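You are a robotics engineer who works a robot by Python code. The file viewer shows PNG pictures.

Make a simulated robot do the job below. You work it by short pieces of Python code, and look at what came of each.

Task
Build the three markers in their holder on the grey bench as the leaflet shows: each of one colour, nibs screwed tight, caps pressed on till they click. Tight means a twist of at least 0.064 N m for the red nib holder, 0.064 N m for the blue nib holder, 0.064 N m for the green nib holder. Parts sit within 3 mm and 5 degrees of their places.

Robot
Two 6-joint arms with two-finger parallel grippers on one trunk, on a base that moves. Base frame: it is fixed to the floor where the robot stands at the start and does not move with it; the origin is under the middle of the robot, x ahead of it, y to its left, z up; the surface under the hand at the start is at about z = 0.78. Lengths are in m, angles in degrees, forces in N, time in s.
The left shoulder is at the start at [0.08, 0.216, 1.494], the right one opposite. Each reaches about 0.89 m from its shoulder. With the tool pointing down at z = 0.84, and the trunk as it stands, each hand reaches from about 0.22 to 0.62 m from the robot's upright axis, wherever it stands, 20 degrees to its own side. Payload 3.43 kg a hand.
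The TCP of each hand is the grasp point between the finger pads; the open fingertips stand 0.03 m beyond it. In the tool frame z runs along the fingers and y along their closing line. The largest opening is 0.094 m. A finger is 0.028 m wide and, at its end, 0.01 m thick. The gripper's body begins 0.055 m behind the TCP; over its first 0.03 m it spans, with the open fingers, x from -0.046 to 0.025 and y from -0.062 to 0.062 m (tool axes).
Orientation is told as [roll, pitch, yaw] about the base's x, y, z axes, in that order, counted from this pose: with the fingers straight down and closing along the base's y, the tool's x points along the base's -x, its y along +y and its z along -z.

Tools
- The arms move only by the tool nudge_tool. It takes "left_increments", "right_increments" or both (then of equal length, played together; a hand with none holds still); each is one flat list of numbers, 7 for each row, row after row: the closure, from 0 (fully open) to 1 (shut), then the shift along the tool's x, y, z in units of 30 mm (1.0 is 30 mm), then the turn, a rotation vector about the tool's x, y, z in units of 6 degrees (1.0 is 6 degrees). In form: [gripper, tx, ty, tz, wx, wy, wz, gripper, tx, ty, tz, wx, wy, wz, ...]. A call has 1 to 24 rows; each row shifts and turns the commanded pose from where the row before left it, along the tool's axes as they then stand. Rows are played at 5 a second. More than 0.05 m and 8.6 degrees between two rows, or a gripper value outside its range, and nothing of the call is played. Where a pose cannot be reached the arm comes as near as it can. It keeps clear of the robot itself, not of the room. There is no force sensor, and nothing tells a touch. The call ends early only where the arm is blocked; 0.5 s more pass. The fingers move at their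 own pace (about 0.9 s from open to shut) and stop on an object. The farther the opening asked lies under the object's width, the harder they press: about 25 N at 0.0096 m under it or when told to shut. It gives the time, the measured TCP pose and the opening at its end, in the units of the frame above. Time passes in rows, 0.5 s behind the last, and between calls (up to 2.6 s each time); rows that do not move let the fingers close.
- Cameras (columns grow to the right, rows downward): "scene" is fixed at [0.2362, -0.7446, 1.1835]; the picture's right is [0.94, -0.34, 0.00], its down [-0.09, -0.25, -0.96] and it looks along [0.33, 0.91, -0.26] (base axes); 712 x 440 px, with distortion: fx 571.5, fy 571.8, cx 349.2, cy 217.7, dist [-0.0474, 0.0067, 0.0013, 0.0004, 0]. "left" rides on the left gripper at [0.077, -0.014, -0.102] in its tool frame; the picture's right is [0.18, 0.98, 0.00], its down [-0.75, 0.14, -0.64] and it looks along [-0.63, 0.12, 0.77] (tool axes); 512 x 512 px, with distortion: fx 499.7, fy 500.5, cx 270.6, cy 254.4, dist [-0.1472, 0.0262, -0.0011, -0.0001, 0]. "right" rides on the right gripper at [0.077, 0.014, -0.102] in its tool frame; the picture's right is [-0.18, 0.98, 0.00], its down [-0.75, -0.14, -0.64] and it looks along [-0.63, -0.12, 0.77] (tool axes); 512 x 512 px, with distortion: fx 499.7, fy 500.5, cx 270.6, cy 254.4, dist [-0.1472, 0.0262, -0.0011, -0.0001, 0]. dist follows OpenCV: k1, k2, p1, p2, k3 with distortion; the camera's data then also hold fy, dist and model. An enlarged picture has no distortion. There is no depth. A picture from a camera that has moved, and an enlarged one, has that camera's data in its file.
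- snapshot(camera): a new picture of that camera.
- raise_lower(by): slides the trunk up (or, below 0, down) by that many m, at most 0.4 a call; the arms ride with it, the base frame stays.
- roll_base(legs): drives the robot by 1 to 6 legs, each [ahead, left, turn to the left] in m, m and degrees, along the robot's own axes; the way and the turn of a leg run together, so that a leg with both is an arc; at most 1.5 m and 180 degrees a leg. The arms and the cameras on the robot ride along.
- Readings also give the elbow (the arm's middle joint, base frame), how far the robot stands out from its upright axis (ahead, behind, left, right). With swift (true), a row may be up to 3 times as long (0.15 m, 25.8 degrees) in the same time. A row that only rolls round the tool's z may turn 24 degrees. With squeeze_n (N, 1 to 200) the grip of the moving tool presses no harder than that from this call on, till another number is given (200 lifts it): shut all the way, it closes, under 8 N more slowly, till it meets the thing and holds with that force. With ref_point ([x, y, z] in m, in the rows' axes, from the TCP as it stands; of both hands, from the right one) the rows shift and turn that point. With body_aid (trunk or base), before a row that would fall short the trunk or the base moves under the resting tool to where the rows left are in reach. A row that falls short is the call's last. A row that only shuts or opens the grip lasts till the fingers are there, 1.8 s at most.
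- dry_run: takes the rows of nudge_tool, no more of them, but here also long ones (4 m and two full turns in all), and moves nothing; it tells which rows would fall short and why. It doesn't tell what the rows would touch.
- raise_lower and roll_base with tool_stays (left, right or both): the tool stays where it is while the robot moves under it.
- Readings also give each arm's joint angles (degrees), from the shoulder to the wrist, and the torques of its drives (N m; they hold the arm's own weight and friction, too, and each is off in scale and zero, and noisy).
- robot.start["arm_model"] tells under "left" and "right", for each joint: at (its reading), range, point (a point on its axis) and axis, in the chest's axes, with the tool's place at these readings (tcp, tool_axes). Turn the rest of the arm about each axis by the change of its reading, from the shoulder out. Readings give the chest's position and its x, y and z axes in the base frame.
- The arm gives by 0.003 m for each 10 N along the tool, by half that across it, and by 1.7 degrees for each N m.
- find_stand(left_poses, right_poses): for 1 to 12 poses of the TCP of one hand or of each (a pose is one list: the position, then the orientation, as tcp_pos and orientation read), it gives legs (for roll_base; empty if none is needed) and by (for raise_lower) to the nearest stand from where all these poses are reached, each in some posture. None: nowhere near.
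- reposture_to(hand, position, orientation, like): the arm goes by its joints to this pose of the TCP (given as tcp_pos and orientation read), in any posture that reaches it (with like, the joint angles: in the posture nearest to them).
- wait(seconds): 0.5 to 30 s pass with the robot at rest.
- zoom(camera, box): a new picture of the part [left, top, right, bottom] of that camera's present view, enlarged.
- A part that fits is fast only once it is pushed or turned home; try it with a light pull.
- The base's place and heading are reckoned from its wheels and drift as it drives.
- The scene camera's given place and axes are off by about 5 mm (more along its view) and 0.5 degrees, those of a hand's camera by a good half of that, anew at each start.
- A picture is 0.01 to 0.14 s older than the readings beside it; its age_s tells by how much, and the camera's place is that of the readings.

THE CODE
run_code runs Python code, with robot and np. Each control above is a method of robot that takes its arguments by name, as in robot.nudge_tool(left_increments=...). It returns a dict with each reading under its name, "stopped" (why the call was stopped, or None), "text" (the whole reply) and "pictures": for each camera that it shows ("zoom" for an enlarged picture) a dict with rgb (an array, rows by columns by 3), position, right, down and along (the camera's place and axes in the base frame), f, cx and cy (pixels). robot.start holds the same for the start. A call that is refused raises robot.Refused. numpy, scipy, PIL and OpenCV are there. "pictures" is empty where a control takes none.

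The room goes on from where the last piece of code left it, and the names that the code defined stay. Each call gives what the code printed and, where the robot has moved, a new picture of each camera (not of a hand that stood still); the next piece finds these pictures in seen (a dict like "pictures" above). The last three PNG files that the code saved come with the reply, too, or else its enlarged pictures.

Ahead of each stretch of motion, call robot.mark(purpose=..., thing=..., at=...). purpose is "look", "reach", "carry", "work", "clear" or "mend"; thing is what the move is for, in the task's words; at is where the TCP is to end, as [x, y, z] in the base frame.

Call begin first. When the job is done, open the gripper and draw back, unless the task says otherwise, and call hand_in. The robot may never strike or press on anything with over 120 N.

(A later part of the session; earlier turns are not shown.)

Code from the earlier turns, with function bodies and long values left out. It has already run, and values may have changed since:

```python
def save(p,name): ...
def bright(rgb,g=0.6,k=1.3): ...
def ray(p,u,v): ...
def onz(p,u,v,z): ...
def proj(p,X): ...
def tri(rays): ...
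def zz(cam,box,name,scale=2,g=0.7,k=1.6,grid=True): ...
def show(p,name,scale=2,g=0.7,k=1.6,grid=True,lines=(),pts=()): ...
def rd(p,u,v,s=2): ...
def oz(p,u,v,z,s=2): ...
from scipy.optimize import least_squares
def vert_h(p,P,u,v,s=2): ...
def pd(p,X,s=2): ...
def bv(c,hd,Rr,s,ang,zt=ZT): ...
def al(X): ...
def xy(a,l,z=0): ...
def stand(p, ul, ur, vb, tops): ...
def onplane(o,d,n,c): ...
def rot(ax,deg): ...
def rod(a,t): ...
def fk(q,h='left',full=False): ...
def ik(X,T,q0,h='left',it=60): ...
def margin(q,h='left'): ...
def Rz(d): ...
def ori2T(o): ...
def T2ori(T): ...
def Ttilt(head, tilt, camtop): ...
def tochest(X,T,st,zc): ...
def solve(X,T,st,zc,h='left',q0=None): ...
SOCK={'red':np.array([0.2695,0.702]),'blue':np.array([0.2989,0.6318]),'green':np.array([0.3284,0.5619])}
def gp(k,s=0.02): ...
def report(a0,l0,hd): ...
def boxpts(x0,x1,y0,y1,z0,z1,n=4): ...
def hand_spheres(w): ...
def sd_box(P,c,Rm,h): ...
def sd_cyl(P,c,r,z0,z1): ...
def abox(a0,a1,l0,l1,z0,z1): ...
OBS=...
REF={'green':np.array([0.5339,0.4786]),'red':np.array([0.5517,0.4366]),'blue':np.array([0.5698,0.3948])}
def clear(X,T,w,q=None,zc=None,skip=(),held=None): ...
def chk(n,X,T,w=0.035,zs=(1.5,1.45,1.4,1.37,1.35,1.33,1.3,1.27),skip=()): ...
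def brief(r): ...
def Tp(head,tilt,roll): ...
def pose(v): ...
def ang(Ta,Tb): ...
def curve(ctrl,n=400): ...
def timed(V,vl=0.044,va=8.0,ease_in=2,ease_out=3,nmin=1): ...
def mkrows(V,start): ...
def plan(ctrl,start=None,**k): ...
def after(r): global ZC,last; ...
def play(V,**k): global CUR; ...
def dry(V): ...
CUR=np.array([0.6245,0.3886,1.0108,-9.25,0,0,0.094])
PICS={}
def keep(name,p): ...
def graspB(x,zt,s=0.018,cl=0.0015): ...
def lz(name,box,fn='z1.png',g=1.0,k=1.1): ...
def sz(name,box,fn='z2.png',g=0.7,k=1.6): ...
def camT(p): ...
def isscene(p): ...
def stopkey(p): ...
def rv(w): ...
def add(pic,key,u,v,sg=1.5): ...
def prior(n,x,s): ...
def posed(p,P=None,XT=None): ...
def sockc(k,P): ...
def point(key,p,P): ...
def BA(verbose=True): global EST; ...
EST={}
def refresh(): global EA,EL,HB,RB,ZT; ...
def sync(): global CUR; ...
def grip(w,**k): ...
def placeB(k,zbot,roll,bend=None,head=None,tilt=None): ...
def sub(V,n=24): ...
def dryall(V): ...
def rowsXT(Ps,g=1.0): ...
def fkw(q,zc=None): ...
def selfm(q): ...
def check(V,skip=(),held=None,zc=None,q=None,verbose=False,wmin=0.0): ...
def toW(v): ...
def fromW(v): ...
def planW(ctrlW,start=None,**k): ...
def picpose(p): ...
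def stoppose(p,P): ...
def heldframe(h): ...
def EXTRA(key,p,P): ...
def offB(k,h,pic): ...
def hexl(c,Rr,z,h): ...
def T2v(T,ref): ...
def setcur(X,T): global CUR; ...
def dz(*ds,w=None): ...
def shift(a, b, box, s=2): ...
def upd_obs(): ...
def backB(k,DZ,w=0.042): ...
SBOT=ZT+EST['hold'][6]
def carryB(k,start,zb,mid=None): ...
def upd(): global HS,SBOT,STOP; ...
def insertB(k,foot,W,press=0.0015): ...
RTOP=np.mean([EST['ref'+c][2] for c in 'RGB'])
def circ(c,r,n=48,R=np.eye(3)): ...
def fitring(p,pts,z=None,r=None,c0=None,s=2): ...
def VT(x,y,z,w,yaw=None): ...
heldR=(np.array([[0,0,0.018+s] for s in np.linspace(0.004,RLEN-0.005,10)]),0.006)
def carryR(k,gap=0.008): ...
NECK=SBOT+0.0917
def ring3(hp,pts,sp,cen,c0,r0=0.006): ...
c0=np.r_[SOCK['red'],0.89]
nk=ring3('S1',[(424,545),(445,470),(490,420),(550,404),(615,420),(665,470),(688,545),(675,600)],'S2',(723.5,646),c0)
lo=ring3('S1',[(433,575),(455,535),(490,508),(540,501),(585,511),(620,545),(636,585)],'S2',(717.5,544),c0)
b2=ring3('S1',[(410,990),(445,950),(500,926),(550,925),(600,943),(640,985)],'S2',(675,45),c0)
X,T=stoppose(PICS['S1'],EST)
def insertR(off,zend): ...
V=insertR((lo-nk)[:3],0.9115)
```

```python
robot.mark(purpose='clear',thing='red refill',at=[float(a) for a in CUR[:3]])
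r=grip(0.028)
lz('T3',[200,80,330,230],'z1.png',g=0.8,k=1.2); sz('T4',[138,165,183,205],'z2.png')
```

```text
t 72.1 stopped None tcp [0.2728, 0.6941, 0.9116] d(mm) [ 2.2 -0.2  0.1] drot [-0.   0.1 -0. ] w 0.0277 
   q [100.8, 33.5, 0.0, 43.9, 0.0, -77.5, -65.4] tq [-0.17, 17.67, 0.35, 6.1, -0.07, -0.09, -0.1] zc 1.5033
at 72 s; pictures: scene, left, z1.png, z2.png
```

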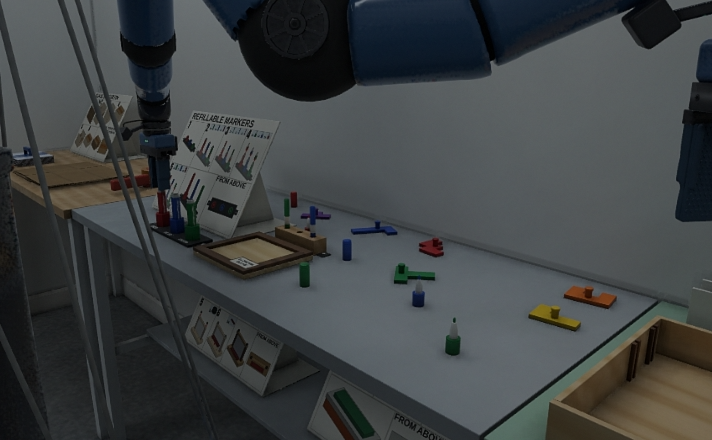

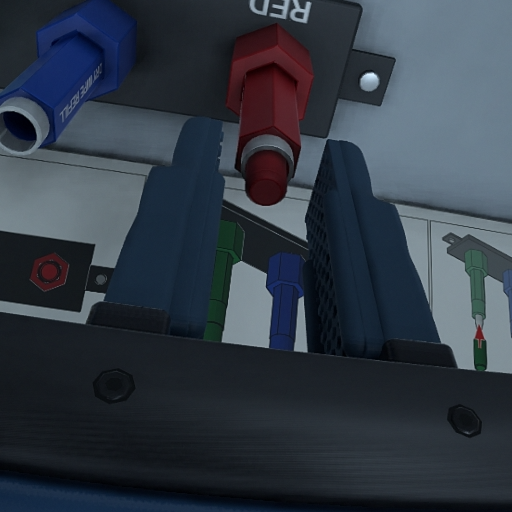

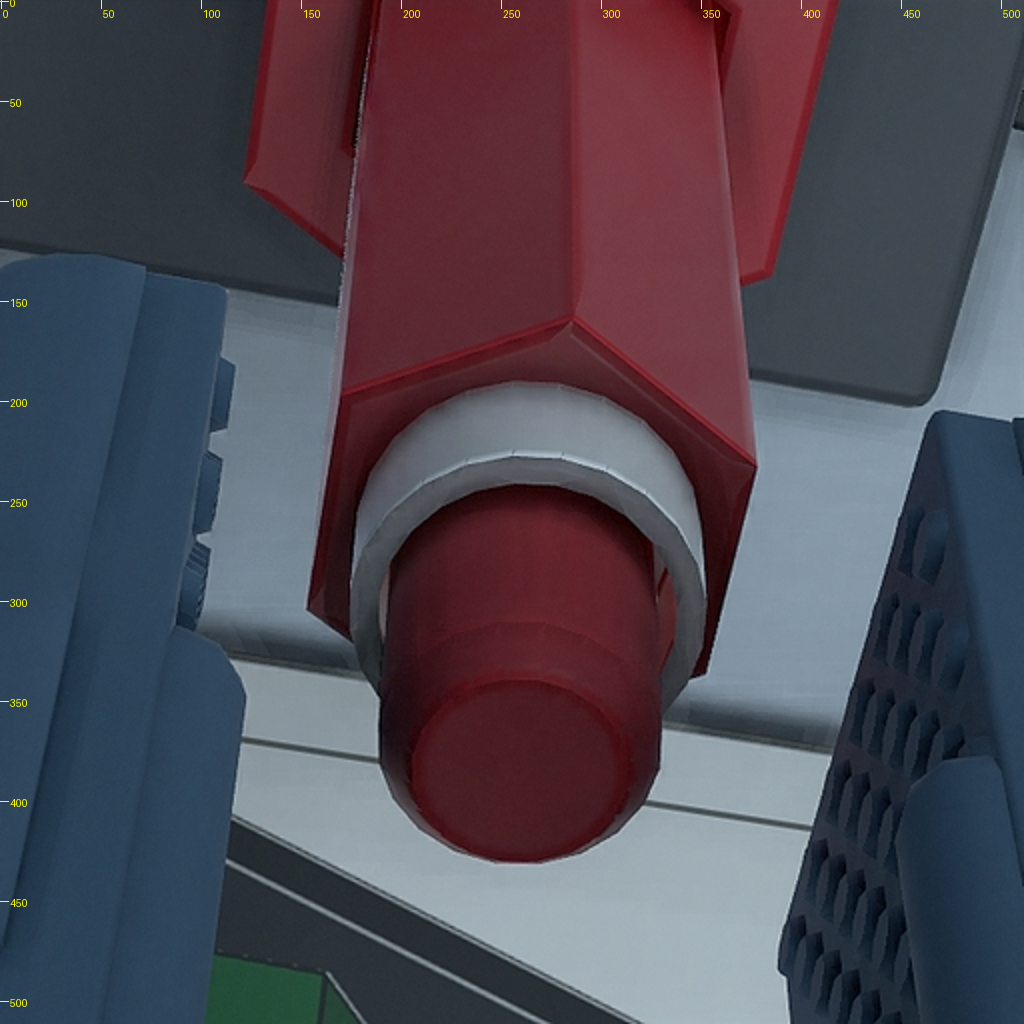

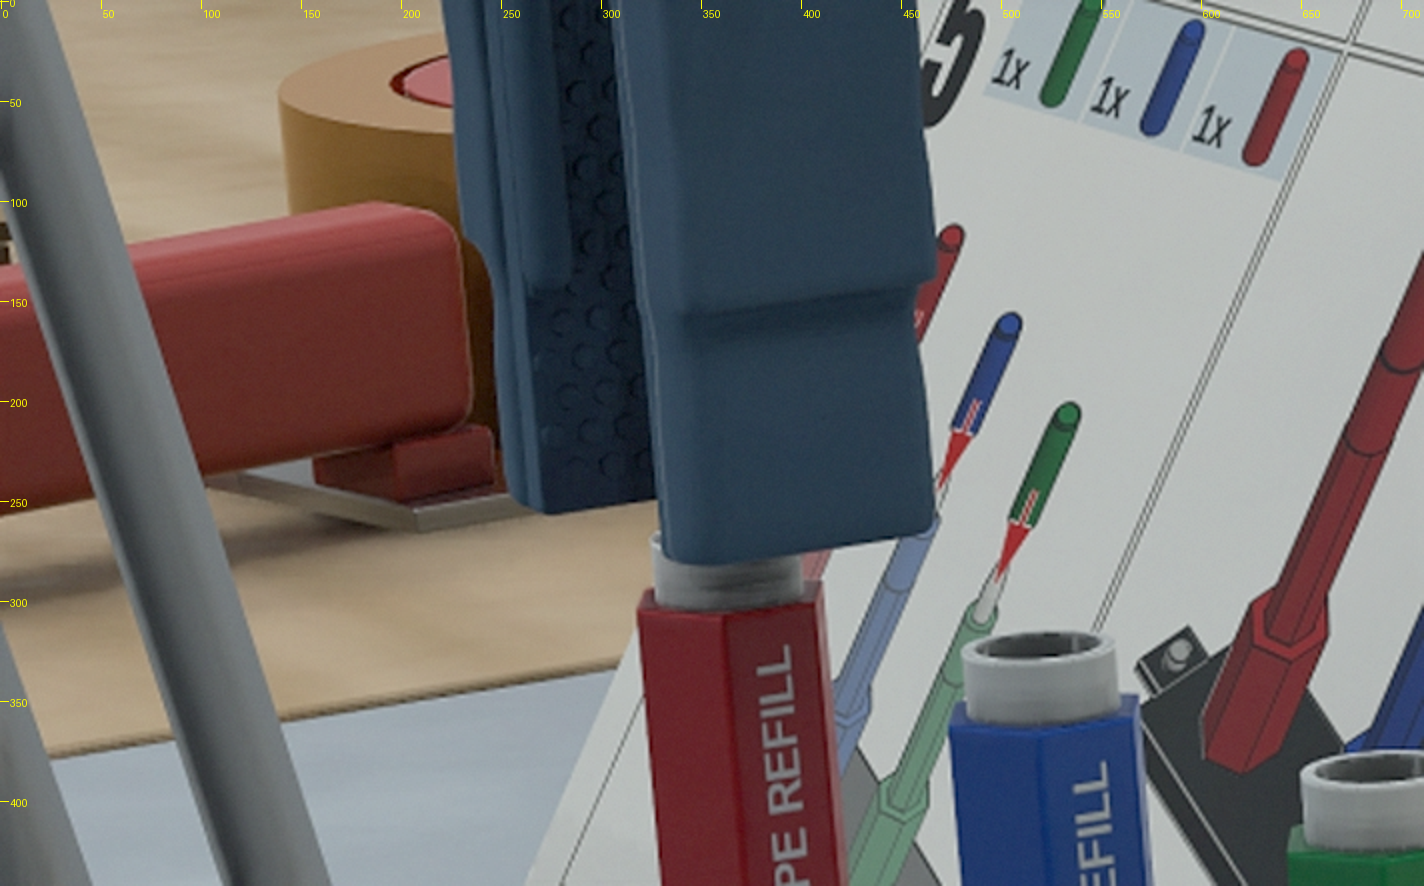

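```python
OBS['mred']=('c',SOCK['red'],0.011,0.77,0.893)
def toRack(k,depth=0.0105,corr=(0,0,0)):
    G=np.r_[(REF[k]+EST['hole'+k[0].upper()][:2])/2,RTOP+0.03-depth]+np.array(corr); x,y,z=CUR[:3]; a,l,_=al(G)
    c=[VT(x,y,z+0.045,0.028),VT(*xy(0.53,min(0.33,al(CUR[:3])[1]-0.04),0.955),0.028),VT(*xy(a-0.02,l+0.005,0.95),0.028),VT(G[0],G[1],G[2]+0.03,0.028),VT(*G,0.028)]
    return plan(c,vl=0.044,ease_in=2,ease_out=4),G
V,G=toRack('blue',corr=(-0.0002,-0.0006,0)); check(V,verbose=True); dryall(V)
```

```text
[  0.272   0.692   0.925 170.966  -0.014 147.81    0.028] [101.  32.   0.  50.   0. -81. -66.] mred 0.002
[  0.28    0.674   0.943 170.966  -0.006 147.767   0.028] [100.  27.   0.  61.  -0. -88. -64.] mred 0.02
[  0.298   0.639   0.954 170.966  -0.001 147.743   0.028] [ 98.  20.   0.  73.  -0. -94. -62.] mred 0.041
[  0.316   0.602   0.956 170.966  -0.    147.738   0.028] [ 95.  14.   0.  83.  -0. -97. -59.] mblue 0.046
[  0.336   0.566   0.955 170.966   0.    147.738   0.028] [ 92.   9.   0.  90.  -0. -98. -56.] mgreen 0.045
[  0.361   0.533   0.955 170.966   0.    147.738   0.028] [ 87.   5.   0.  95.  -0. -99. -52.] mgreen 0.045
[  0.389   0.503   0.954 170.966   0.    147.738   0.028] [  82.    1.    0.   98.   -0. -100.  -46.] mgreen 0.06
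[  0.42    0.477   0.953 170.966   0.    147.738   0.028] [  75.   -0.    0.  100.   -0. -100.  -40.] leaflet 0.067
[  0.454   0.454   0.953 170.966   0.    147.738   0.028] [  69.   -1.    0.  101.   -0. -100.  -33.] leaflet 0.061
[  0.49    0.433   0.951 170.966   0.    147.738   0.028] [ 62.  -0.   0. 100.  -0. -99. -26.] refgreen 0.057
[  0.525   0.412   0.949 170.966   0.    147.738   0.028] [ 56.   1.   0.  97.  -0. -99. -20.] refblue 0.039
[  0.555   0.398   0.944 170.966   0.    147.738   0.028] [ 51.   3.   0.  94.  -0. -98. -15.] refblue 0.03
[  0.569   0.398   0.926 170.966   0.    147.738   0.028] [ 50.   5.   0.  89.  -0. -94. -14.] refblue 0.014
[  0.571   0.398   0.91  170.966   0.    147.738   0.028] [ 49.   6.   0.  85.  -0. -91. -14.] refblue 0.007
[  0.572   0.399   0.901 170.966   0.    147.738   0.028] [ 49.   6.   0.  83.  -0. -89. -14.] refblue 0.007
rows 15 ikerr 0.0000 margins [  6.  65.  46. 164.  15. 106.] self 12.6 dq 13 qend [ 49.   6.   0.  83.  -0. -89. -14.] [('mred', 0.002), ('refblue', 0.007), ('mblue', 0.038), ('mgreen', 0.045)]
   DRY: every row is in reach
at 72 s; pictures: scene
```

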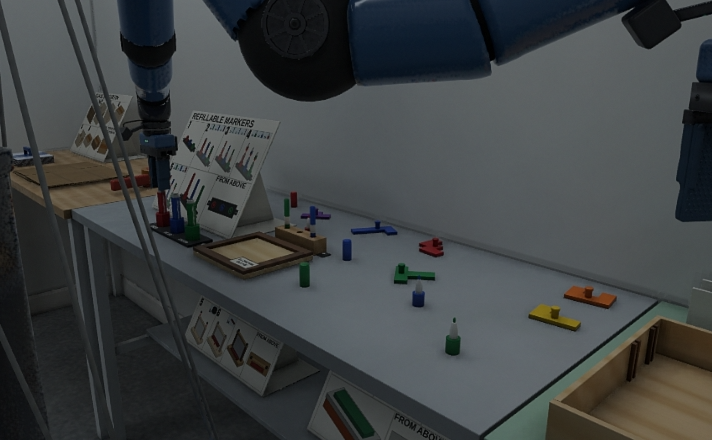

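```python
def toRack(k,depth=0.0105,corr=(0,0,0)):
    G=np.r_[(REF[k]+EST['hole'+k[0].upper()][:2])/2,RTOP+0.03-depth]+np.array(corr); x,y,z=CUR[:3]; a,l,_=al(G)
    c=[VT(x,y,z+0.012,0.028),VT(x,y,z+0.045,0.028),VT(*xy(0.53,min(0.33,al(CUR[:3])[1]-0.04),0.955),0.028),VT(*xy(a-0.02,l+0.005,0.95),0.028),VT(G[0],G[1],G[2]+0.035,0.028),VT(G[0],G[1],G[2]+0.01,0.028),VT(*G,0.028)]
    return plan(c,vl=0.044,ease_in=2,ease_out=4),G
V,G=toRack('blue',corr=(-0.0002,-0.0006,0)); check(V)
robot.mark(purpose='reach',thing='blue refill',at=[float(a) for a in G])
r=play(V)
lz('U1',[150,0,390,240],'z2.png',g=0.8,k=1.2)
def toolxy(pic,u,v,z):
    p=PICS[pic]; X,T=pose(p['cur']); q=posed(p,XT=(X,T)); return T.T@(oz(q,u,v,z)-X)
```

```text
rows 15 ikerr 0.0000 margins [  6.  65.  46. 164.  15. 106.] self 12.6 dq 13 qend [ 49.   6.   0.  83.  -0. -89. -14.] [('mred', 0.004), ('refblue', 0.007), ('mblue', 0.043), ('mgreen', 0.045)]
t 75.6 stopped None tcp [0.5724, 0.3989, 0.9014] d(mm) [ 0.7  0.4 -0. ] drot [-0.   0.1 -0.1] w 0.0277 
   q [49.4, 6.2, 0.0, 83.1, 0.0, -89.4, -14.0] tq [-0.17, 10.59, 0.06, 5.78, -0.13, -0.03, -0.09] zc 1.5033
at 76 s; pictures: scene, left, z2.png
```

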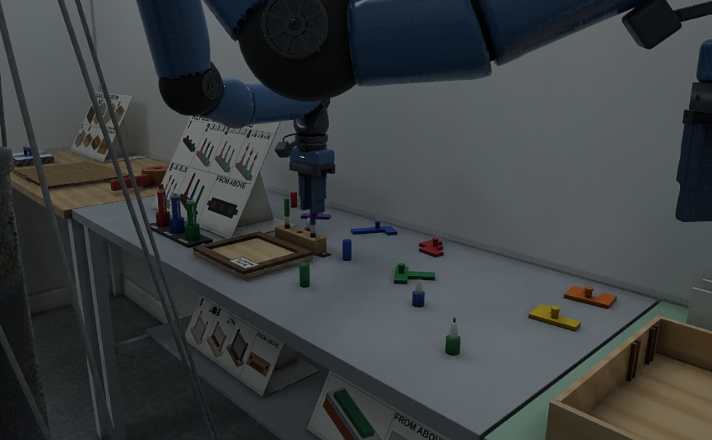

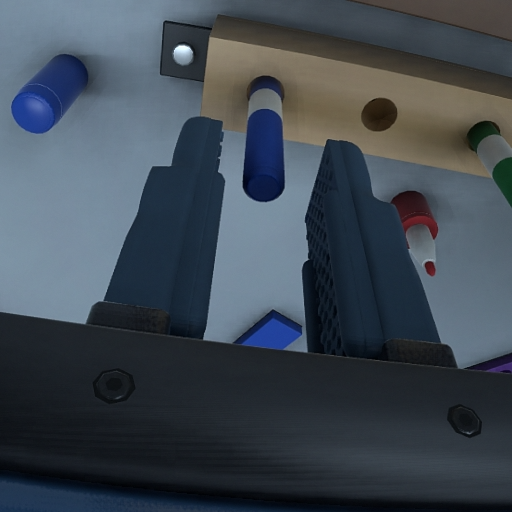

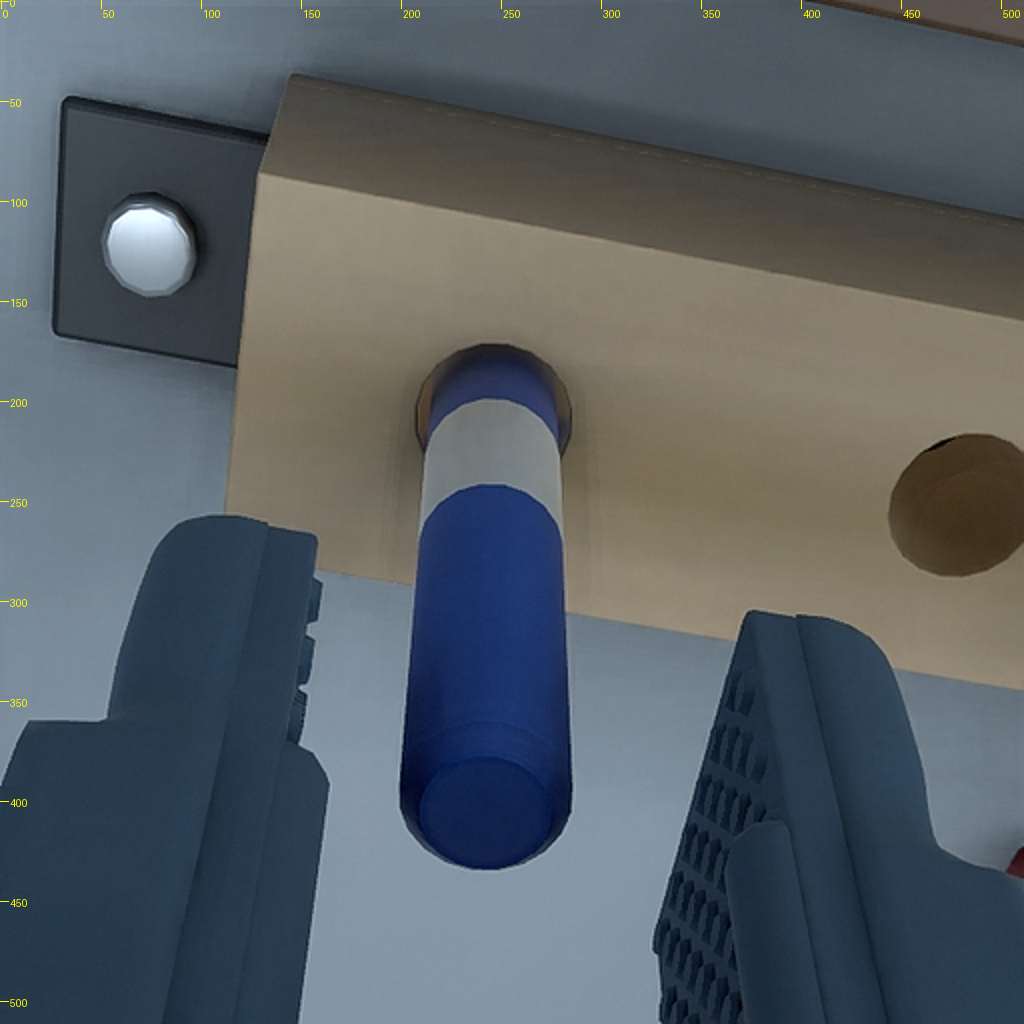

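```python
print(toolxy('U1',486,812,RTOP),toolxy('U1',493,415,EST['holeB'][2]))
for key,u,v in [('refB',486,812),('holeB',493,415),('rackFR',260,171),('tabFR',62,99),('tabBR',52,333)]: add('U1',key,u,v,2)
lz('U2',[360,170,480,290],'z1.png',g=0.8,k=1.2); lz('U3',[0,35,120,155],'z2.png',g=0.8,k=1.2)
```

```text
[ 0.0007 -0.001   0.0195] [ 0.0011 -0.0011  0.0874]
at 76 s; pictures: z1.png, z2.png
```

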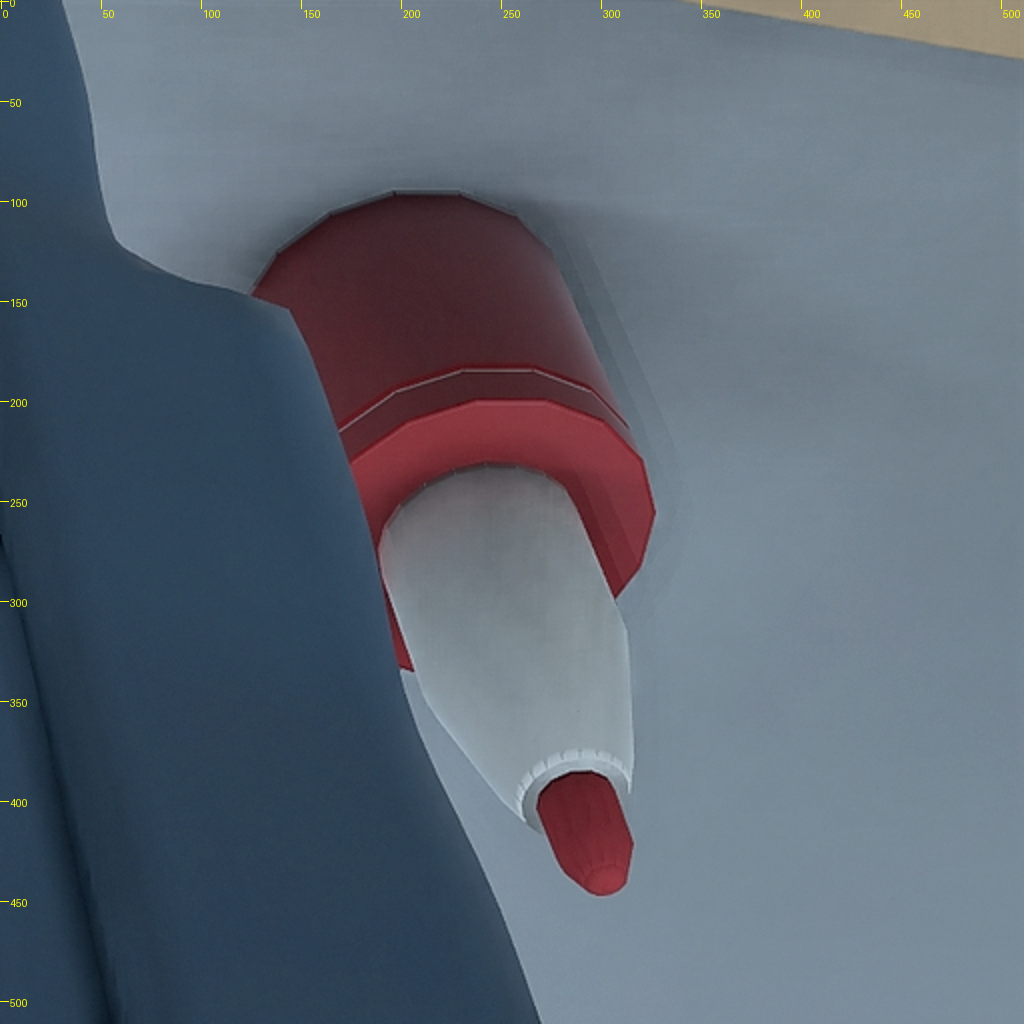

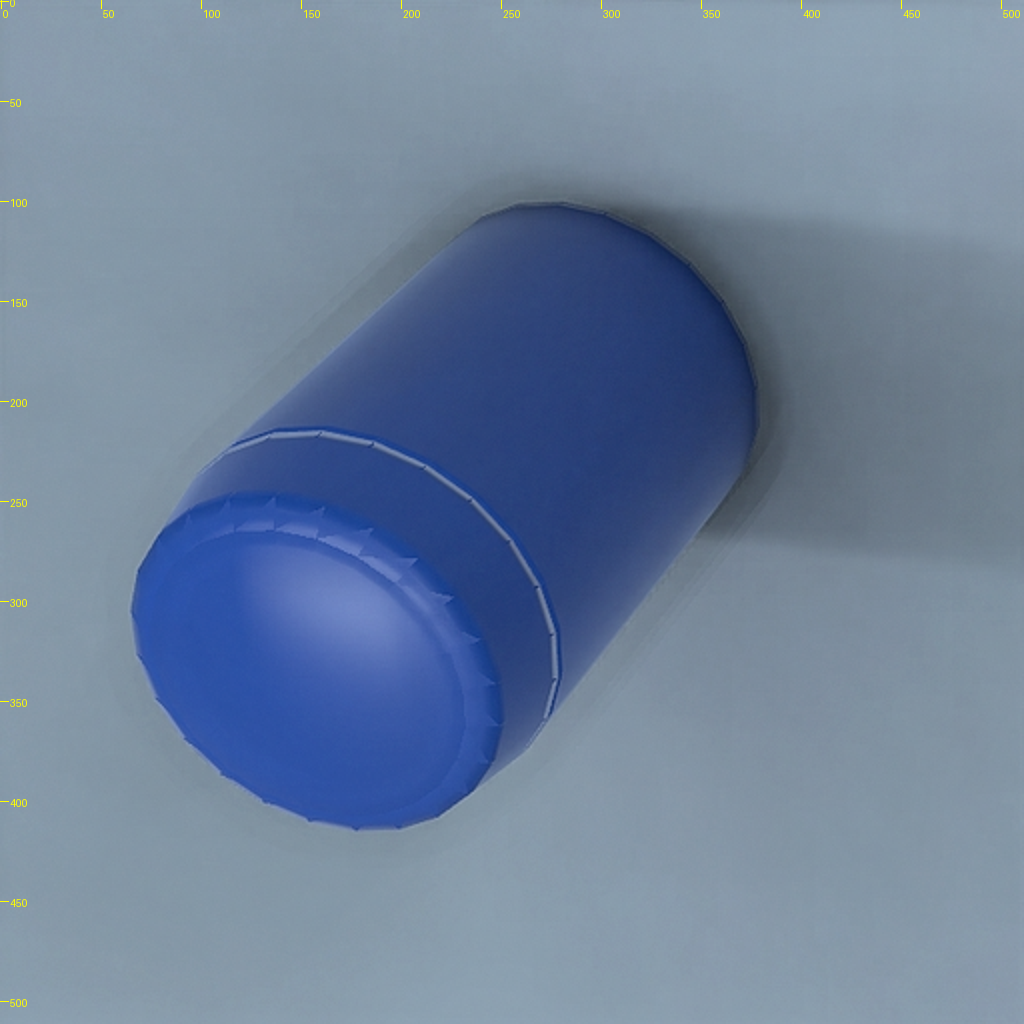

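```python
X,T=pose(CUR); v=CUR.copy(); v[:3]+=T@[0,-0.001,0]; v2=v.copy(); v2[6]=0
r=play(np.array([v,v2]),squeeze_n=15)
CUR[:2]=(REF['blue']+EST['holeB'][:2])/2+(T@[-0.0008,0,0])[:2]
OBS.pop('refblue'); RLEN=0.0985
def carryR(k,gap=0.007,tz=0.0195,toff=(0,0)):
    zt=NECK+gap+RLEN+tz; x,y,z=CUR[:3]; a,l,_=al(CUR[:3]); sa,sl=al(SOCK[k]); E=SOCK[k]-(pose(CUR)[1]@np.r_[toff,0])[:2]
    c=[VT(x,y,z+0.05,0),VT(x,y,z+0.095,0),VT(*xy(0.57,min(l+0.06,0.26),zt+0.012),0),VT(*xy(sa,max(sl-0.06,0.33),zt+0.016),0),VT(*E,zt+0.012,0),VT(*E,zt,0)]
    return plan(c,vl=0.044,ease_in=3,ease_out=3)
V=carryR('blue',toff=(0.001,0)); check(V,held=heldR,skip=['rack','table'],wmin=0.012)
robot.mark(purpose='carry',thing='blue refill',at=[float(a) for a in np.r_[SOCK['blue'],0.911]])
r=play(V)
lz('V1',[200,0,330,130],'z1.png',g=0.8,k=1.2); sz('V2',[152,166,197,206],'z2.png')
```

```text
t 77.3 stopped None tcp [0.5737, 0.3968, 0.9] d(mm) [ 1.6 -0.8 -1.4] drot [ 0.   0.2 -0. ] w 0.011 
   q [49.2, 6.3, 0.0, 83.0, -0.1, -89.3, -13.7] tq [-1.1, 10.48, 0.29, 5.42, -0.17, -0.23, -0.11] zc 1.5033
rows 14 ikerr 0.0000 margins [ 10.  63.  33. 164.   3. 110.] self 10.6 dq 8 qend [  97.   18.    0.   85.   -0. -104.  -62.] [('mblue', 0.007), ('mgreen', 0.022), ('frame', 0.034), ('mred', 0.058)]
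t 80.6 stopped None tcp [0.304, 0.6251, 1.0053] d(mm) [ 2.2 -1.4  0.6] drot [-0.2  0.2 -0. ] w 0.011 
   q [96.7, 18.3, 0.0, 85.3, -0.1, -103.8, -61.4] tq [-0.01, 13.96, 0.27, 6.04, -0.15, -0.25, -0.19] zc 1.5033
at 81 s; pictures: scene, left, z1.png, z2.png
```

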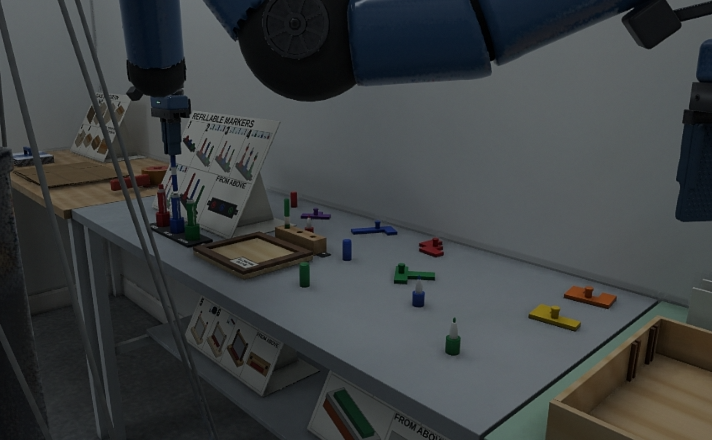

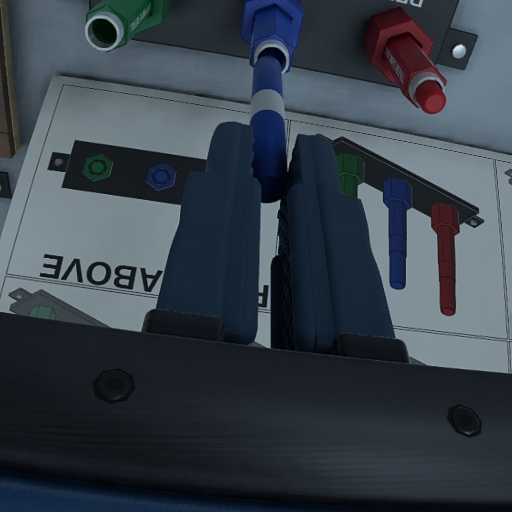

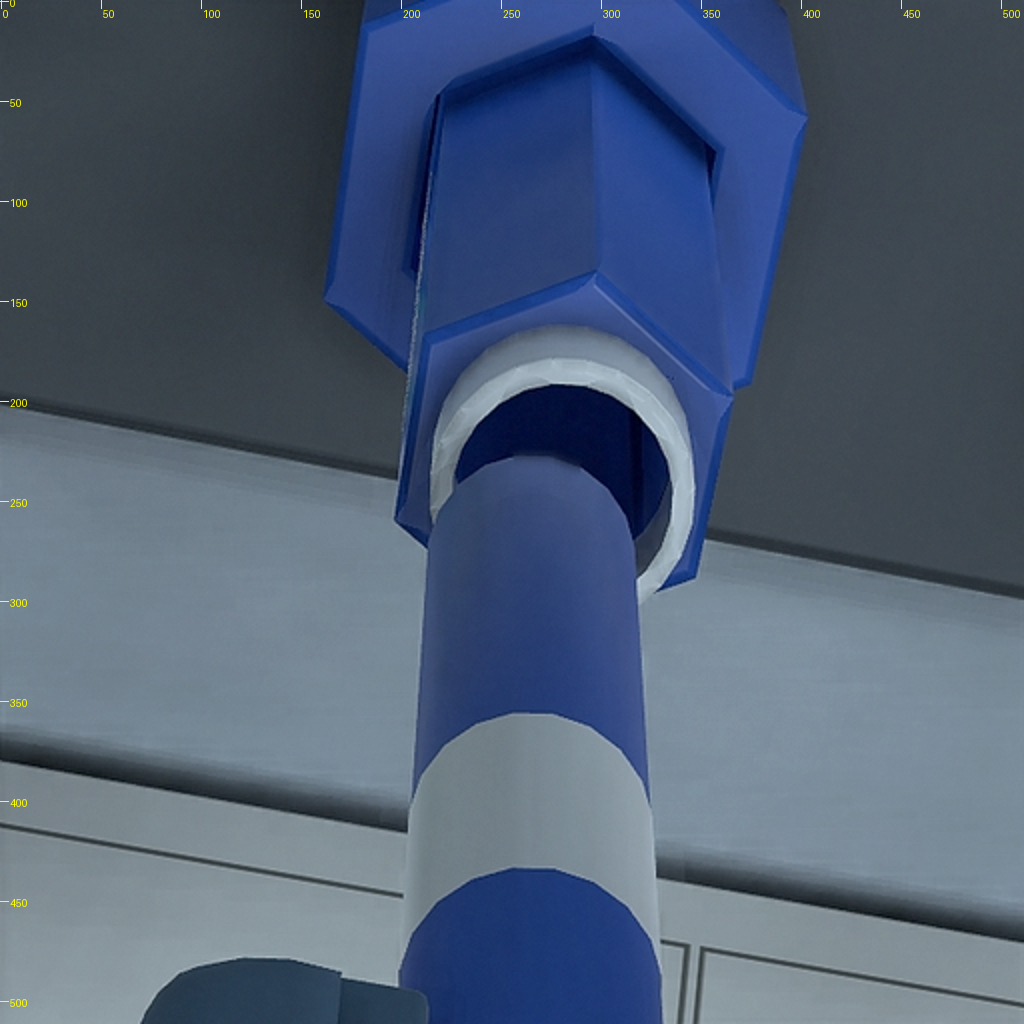

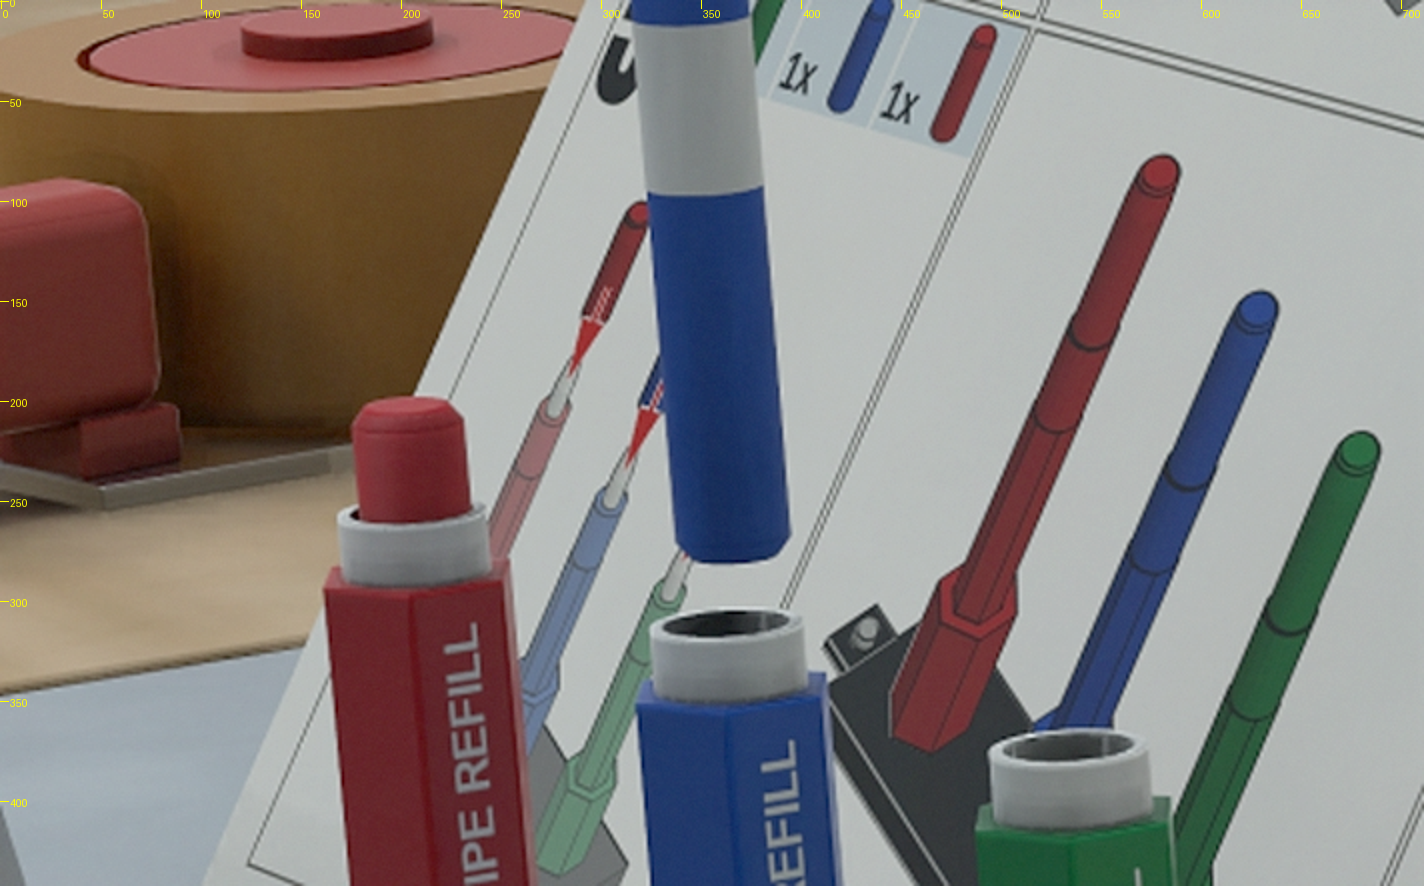

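```python
for t,i,u,v in [('o',1,363,24),('o',2,323,299),('o',5,808,116),('o',4,750,385)]: add('V1',('sock','blue',t,i),u,v,3)
sd=BA(verbose=False); upd(); NECK=SBOT+0.0917
c0=np.r_[SOCK['blue'],0.89]
nk=ring3('V1',[(430,500),(448,425),(495,378),(560,358),(625,375),(675,425),(694,495),(680,555)],'V2',(727,623),c0)
nk2=ring3('V1',[(454,480),(475,428),(515,395),(560,385),(615,400),(655,445),(671,500),(655,555)],'V2',(727,623),c0)
lo=ring3('V1',[(432,525),(455,488),(495,460),(540,453),(585,465),(618,495),(634,535)],'V2',(734,536),c0)
b2=ring3('V1',[(400,970),(412,930),(450,890),(505,869),(560,870),(600,888),(640,925),(660,970)],'V2',(692,17),c0)
X,T=stoppose(PICS['V1'],EST); off=(lo-(nk+nk2)/2)[:3]
print('off',(off*1e3).round(2),'lean',np.degrees((b2-lo)[:2]/(b2-lo)[2]).round(2),'in tool',T.T@(lo[:3]-X)); setcur(X,T)
```

```text
ring [0.3016 0.6262 0.8799 0.0078] res 0.4 [-0.  0.]
  ring [0.3017 0.6262 0.8799 0.0065] res 1.5 [ 0.8 -0.3]
  ring [0.3029 0.6251 0.8895 0.0061] res 0.8 [-0.3  0.1]
  ring [0.3031 0.6253 0.9454 0.006 ] res 1.0 [ 1.3 -0.7]
off [ 1.3  -1.14  9.61] lean [0.18 0.21] in tool [ 0.0004 -0.0002  0.1153]
resync [ 2.  -0.6  0.1] [47.08  0.31 47.08]
at 81 s; pictures: none, as the robot has not moved
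```

```python
# keep the tracked pose plumb
def plumb(yaw=None):
    global CUR
    T=pose(CUR)[1]; return np.degrees(np.arctan2(-T[1,0],-T[0,0]))
V=insertR(off,0.9112); V[:,4]=0; V[0,4]=CUR[4]*0.3; check(V,wmin=0.012)
robot.mark(purpose='carry',thing='blue refill',at=[float(a) for a in V[-1][:3]])
r=play(V)
lz('W1',[200,80,330,230],'z1.png',g=0.8,k=1.2)
```

```text
rows 11 ikerr 0.0000 margins [ 10.  84.  62. 164.  12. 110.] self 31.6 dq 4 qend [ 97.  19.   0.  68.  -0. -86. -62.] [('mblue', 0.001), ('mred', 0.044), ('mgreen', 0.048), ('sockblue', 0.061)]
t 83.2 stopped None tcp [0.3024, 0.6275, 0.9117] d(mm) [-0.   0.5  0.5] drot [ 0.2  0.1 -0.1] w 0.011 
   q [97.1, 18.6, 0.0, 68.0, 0.0, -86.3, -61.7] tq [-0.33, 14.45, -0.18, 5.58, -0.08, -0.04, -0.09] zc 1.5033
at 83 s; pictures: scene, left, z1.png
```

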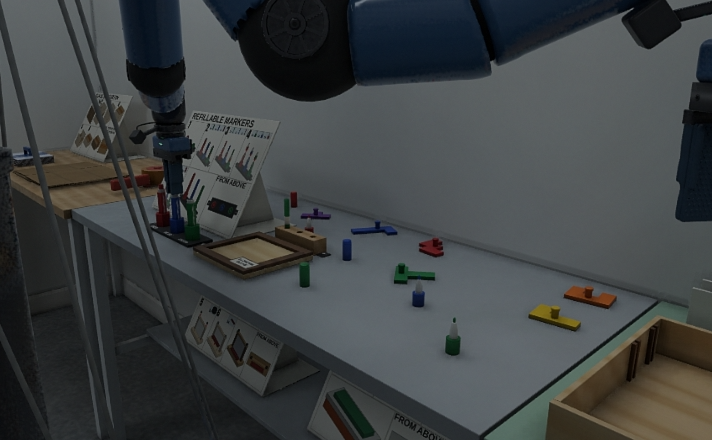

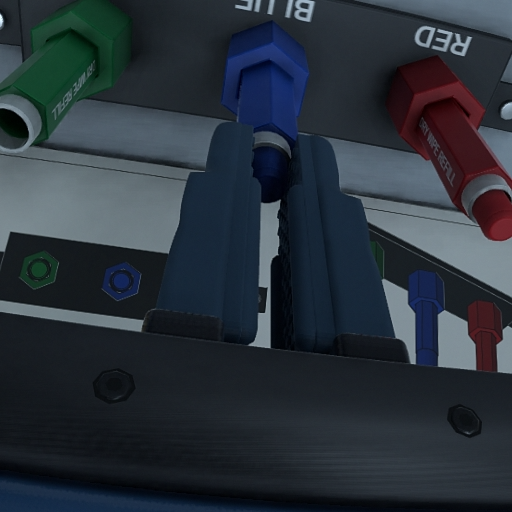

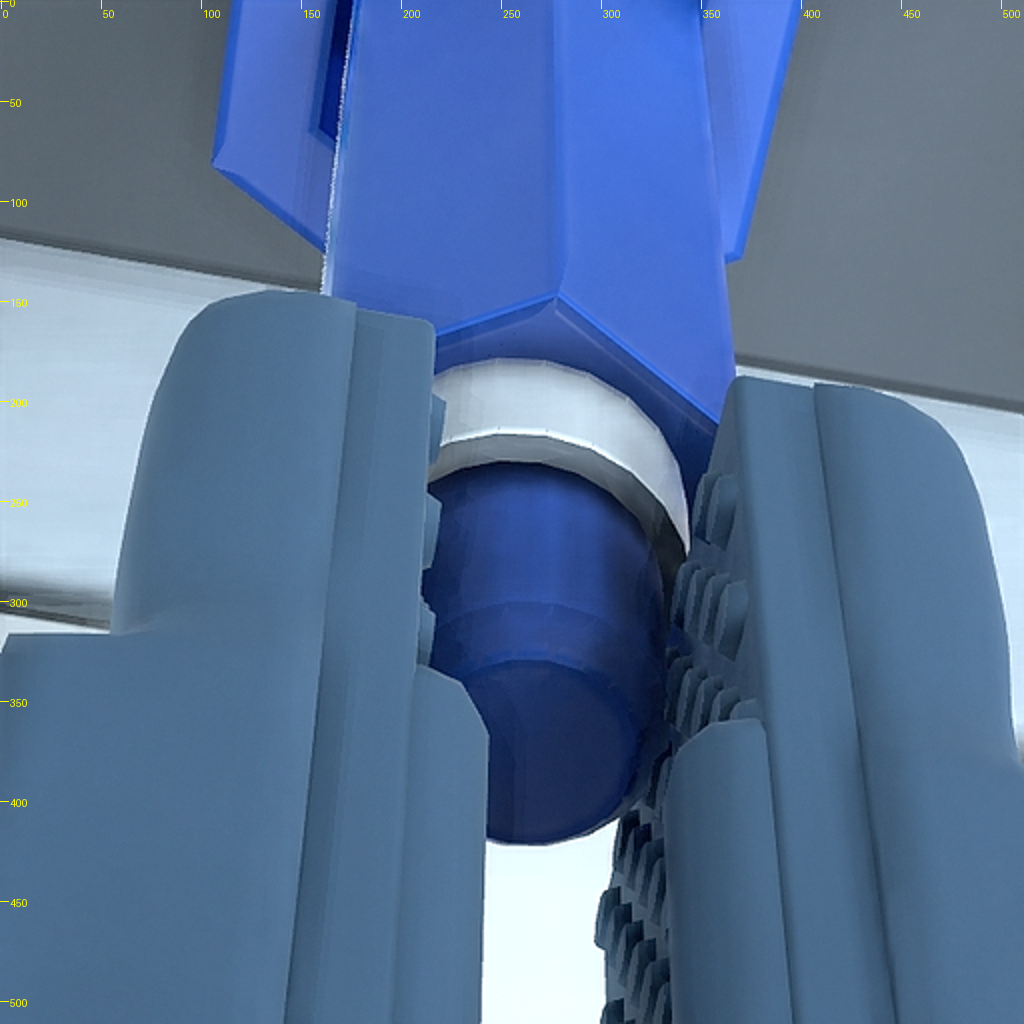

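```python
robot.mark(purpose='clear',thing='blue refill',at=[float(a) for a in CUR[:3]])
r=grip(0.028)
OBS['mblue']=('c',SOCK['blue'],0.011,0.77,0.893)
def toRack(k,depth=0.0105,corr=(0,0,0)):
    G=np.r_[(REF[k]+EST['hole'+k[0].upper()][:2])/2,RTOP+0.03-depth]+np.array(corr); x,y,z=CUR[:3]; a,l,_=al(G)
    c=[VT(x,y,z+0.012,0.028),VT(x,y,z+0.045,0.028),VT(*xy(0.53,0.27,0.95),0.028),VT(*xy(a-0.03,l-0.005,0.945),0.028),VT(G[0],G[1],G[2]+0.035,0.028),VT(G[0],G[1],G[2]+0.01,0.028),VT(*G,0.028)]
    return plan(c,vl=0.044,ease_in=2,ease_out=4),G
V,G=toRack('green',corr=(0.0005,-0.0008,0)); check(V); dryall(V)
robot.mark(purpose='reach',thing='green refill',at=[float(a) for a in G])
r=play(V)
lz('X1',[150,0,390,240],'z2.png',g=0.8,k=1.2); sz('X2',[240,130,340,250],'z3.png')
```

```text
t 83.9 stopped None tcp [0.3026, 0.6275, 0.9112] d(mm) [0.2 0.5 0. ] drot [ 0.2  0.1 -0.1] w 0.0279 
   q [97.0, 18.6, 0.0, 67.9, 0.0, -86.2, -61.6] tq [-0.42, 14.16, 0.18, 6.26, -0.11, -0.12, -0.12] zc 1.5033
rows 12 ikerr 0.0000 margins [ 10.  63.  45. 164.  16. 110.] self 10.8 dq 9 qend [ 61.  11.   0.  77.  -0. -88. -26.] [('mblue', 0.004), ('refgreen', 0.007), ('leaflet', 0.024), ('mred', 0.04)]
   DRY: every row is in reach
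t 86.8 stopped None tcp [0.5362, 0.4823, 0.9011] d(mm) [-0.   0.3 -0.3] drot [ 0.2  0.1 -0.1] w 0.0279 
   q [61.3, 11.1, 0.0, 76.7, -0.2, -87.6, -25.9] tq [-0.98, 12.4, -0.03, 5.91, -0.06, -0.06, -0.05] zc 1.5033
at 87 s; pictures: scene, left, z2.png, z3.png
```

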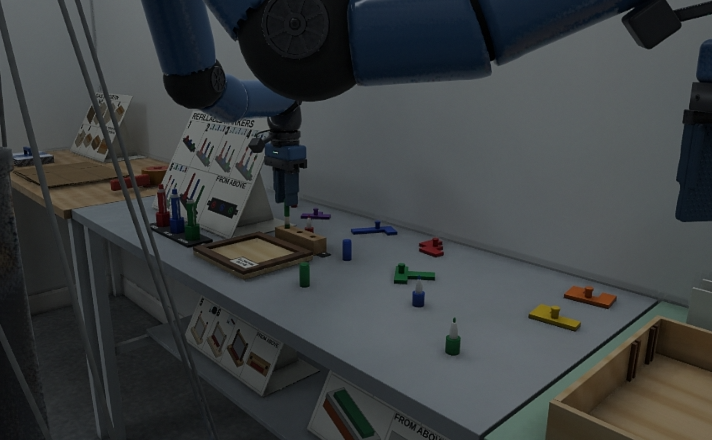

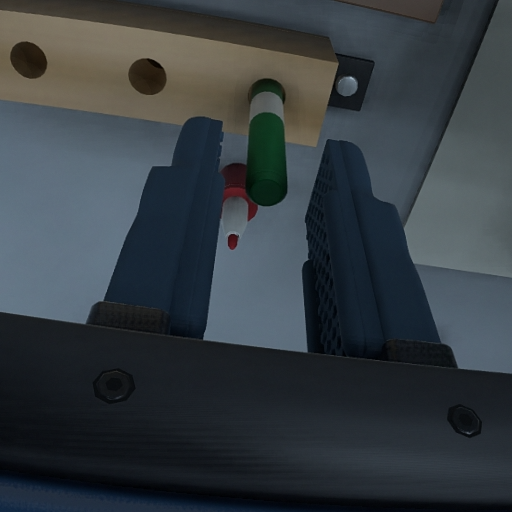

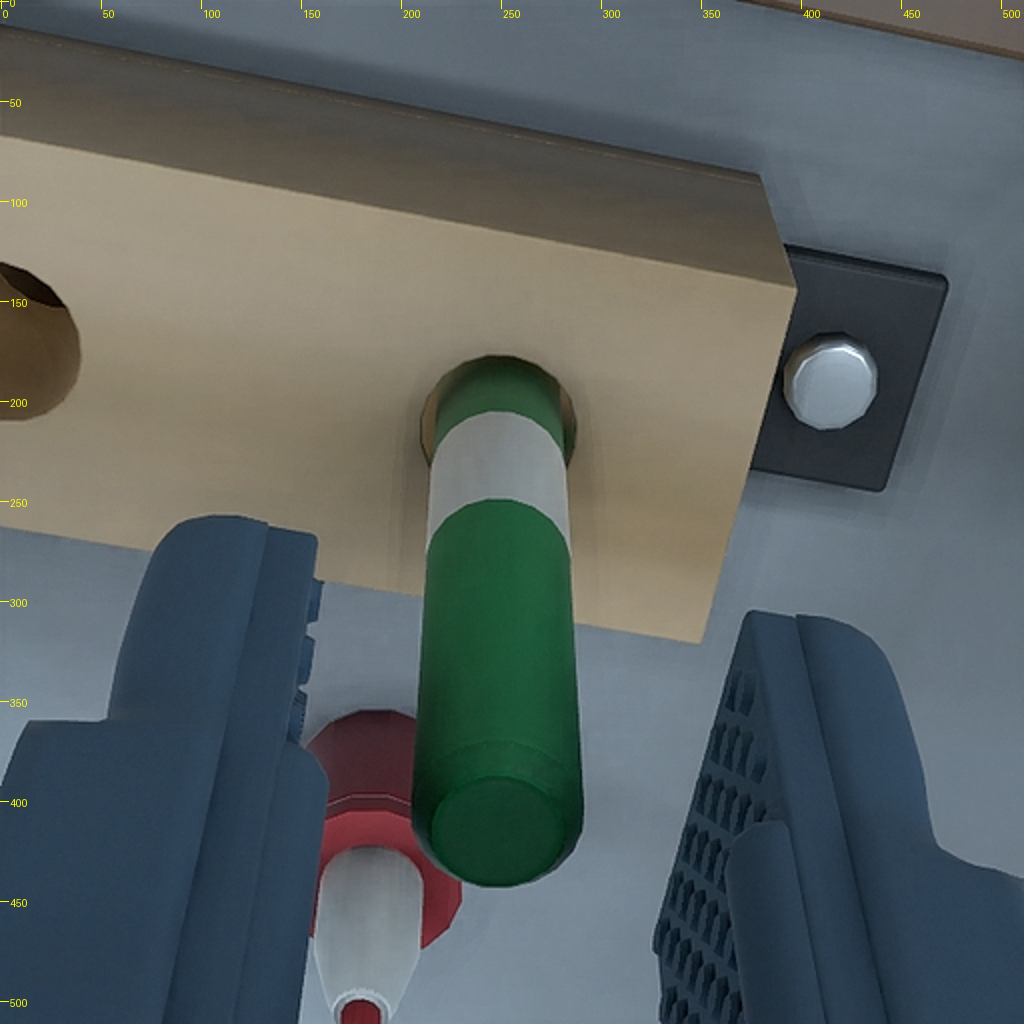

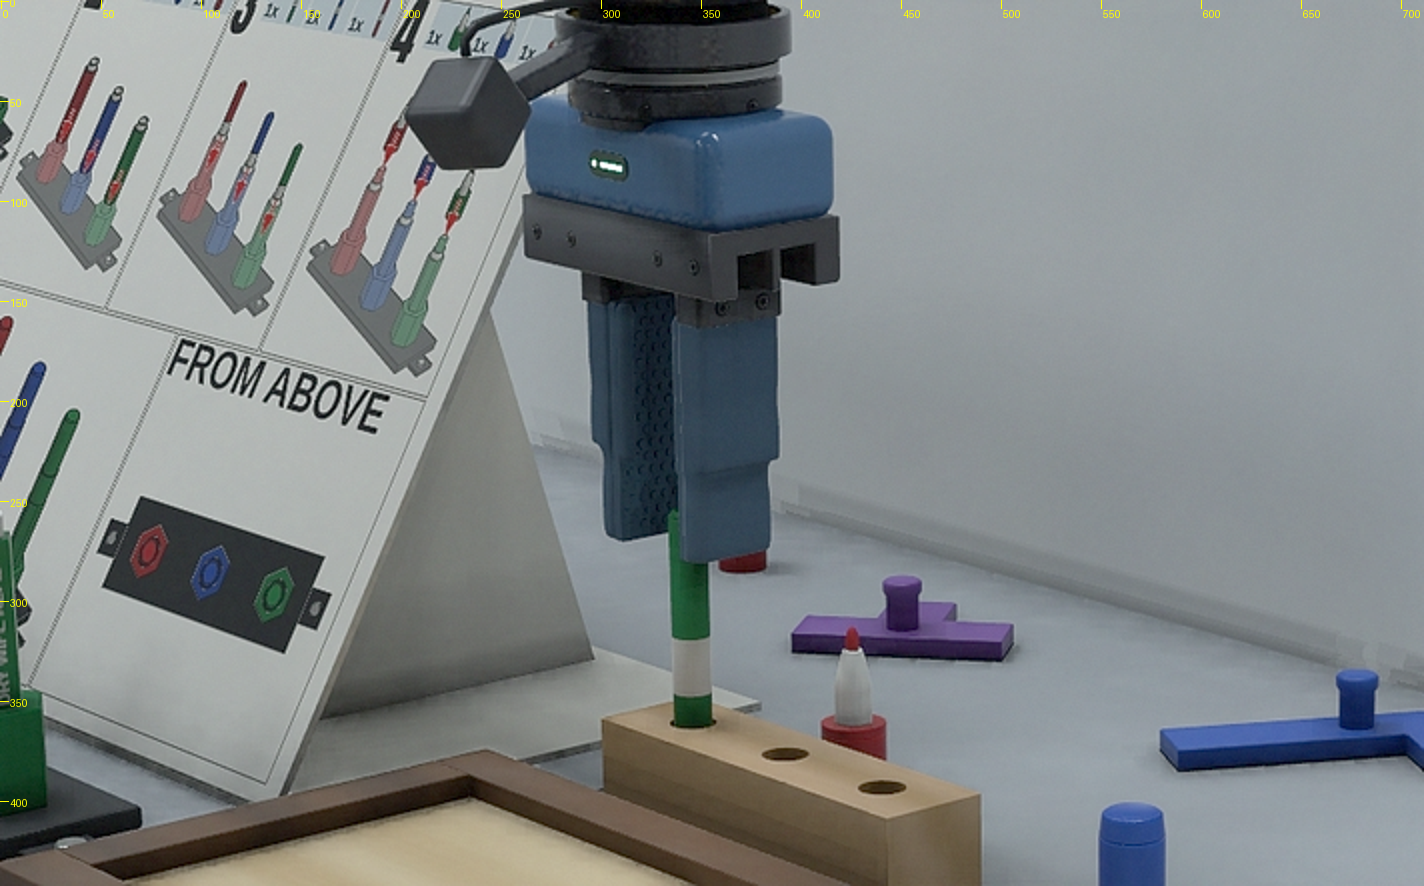

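```python
t1=toolxy('X1',497,831,RTOP); t2=toolxy('X1',498,426,EST['holeG'][2]); print(t1,t2)
for key,u,v in [('refG',497,831),('holeG',498,426),('rackFL',797,288)]: add('X1',key,u,v,2)
lz('X3',[185,150,295,260],'z3.png',g=0.8,k=1.2); sz('X4',[295,205,325,235],'tmp.png')
X,T=pose(CUR); v=CUR.copy(); v[6]=0
assert abs(t1[1])<0.0008
r=play(np.array([v]),squeeze_n=15)
CUR[:2]=(REF['green']+EST['holeG'][:2])/2-(T@[(t1[0]+t2[0])/2,t2[1],0])[:2]
OBS.pop('refgreen')
V=carryR('green',toff=(t2[0],0)); check(V,held=heldR,skip=['rack','table'],wmin=0.012)
robot.mark(purpose='carry',thing='green refill',at=[float(a) for a in np.r_[SOCK['green'],0.911]])
r=play(V)
lz('Y1',[200,0,330,130],'z1.png',g=0.8,k=1.2); sz('Y2',[167,171,212,211],'z2.png')
```

```text
[-0.0007 -0.      0.0195] [ 0.0002 -0.0005  0.0871]
t 88.5 stopped None tcp [0.536, 0.4824, 0.9017] d(mm) [-0.2  0.4  0.3] drot [ 0.1  0.2 -0.1] w 0.0108 
   q [61.2, 11.0, 0.0, 76.8, -0.3, -87.7, -25.8] tq [-1.15, 11.98, 0.21, 5.37, -0.13, -0.07, -0.06] zc 1.5033
rows 11 ikerr 0.0000 margins [ 15.  66.  35. 164.   3. 115.] self 13.4 dq 9 qend [  92.    8.    0.   99.   -0. -107.  -57.] [('mgreen', 0.007), ('leaflet', 0.022), ('frame', 0.032), ('nibR', 0.044)]
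t 91.1 stopped None tcp [0.3296, 0.5569, 1.0047] d(mm) [-1.  -0.3 -0.1] drot [0.1 0.  0.1] w 0.0108 
   q [92.0, 7.8, 0.0, 99.7, 0.0, -107.3, -56.6] tq [-0.2, 10.56, 0.2, 6.24, -0.21, 0.0, -0.13] zc 1.5033
at 91 s; pictures: scene, left, tmp.png, z1.png, z2.png
```

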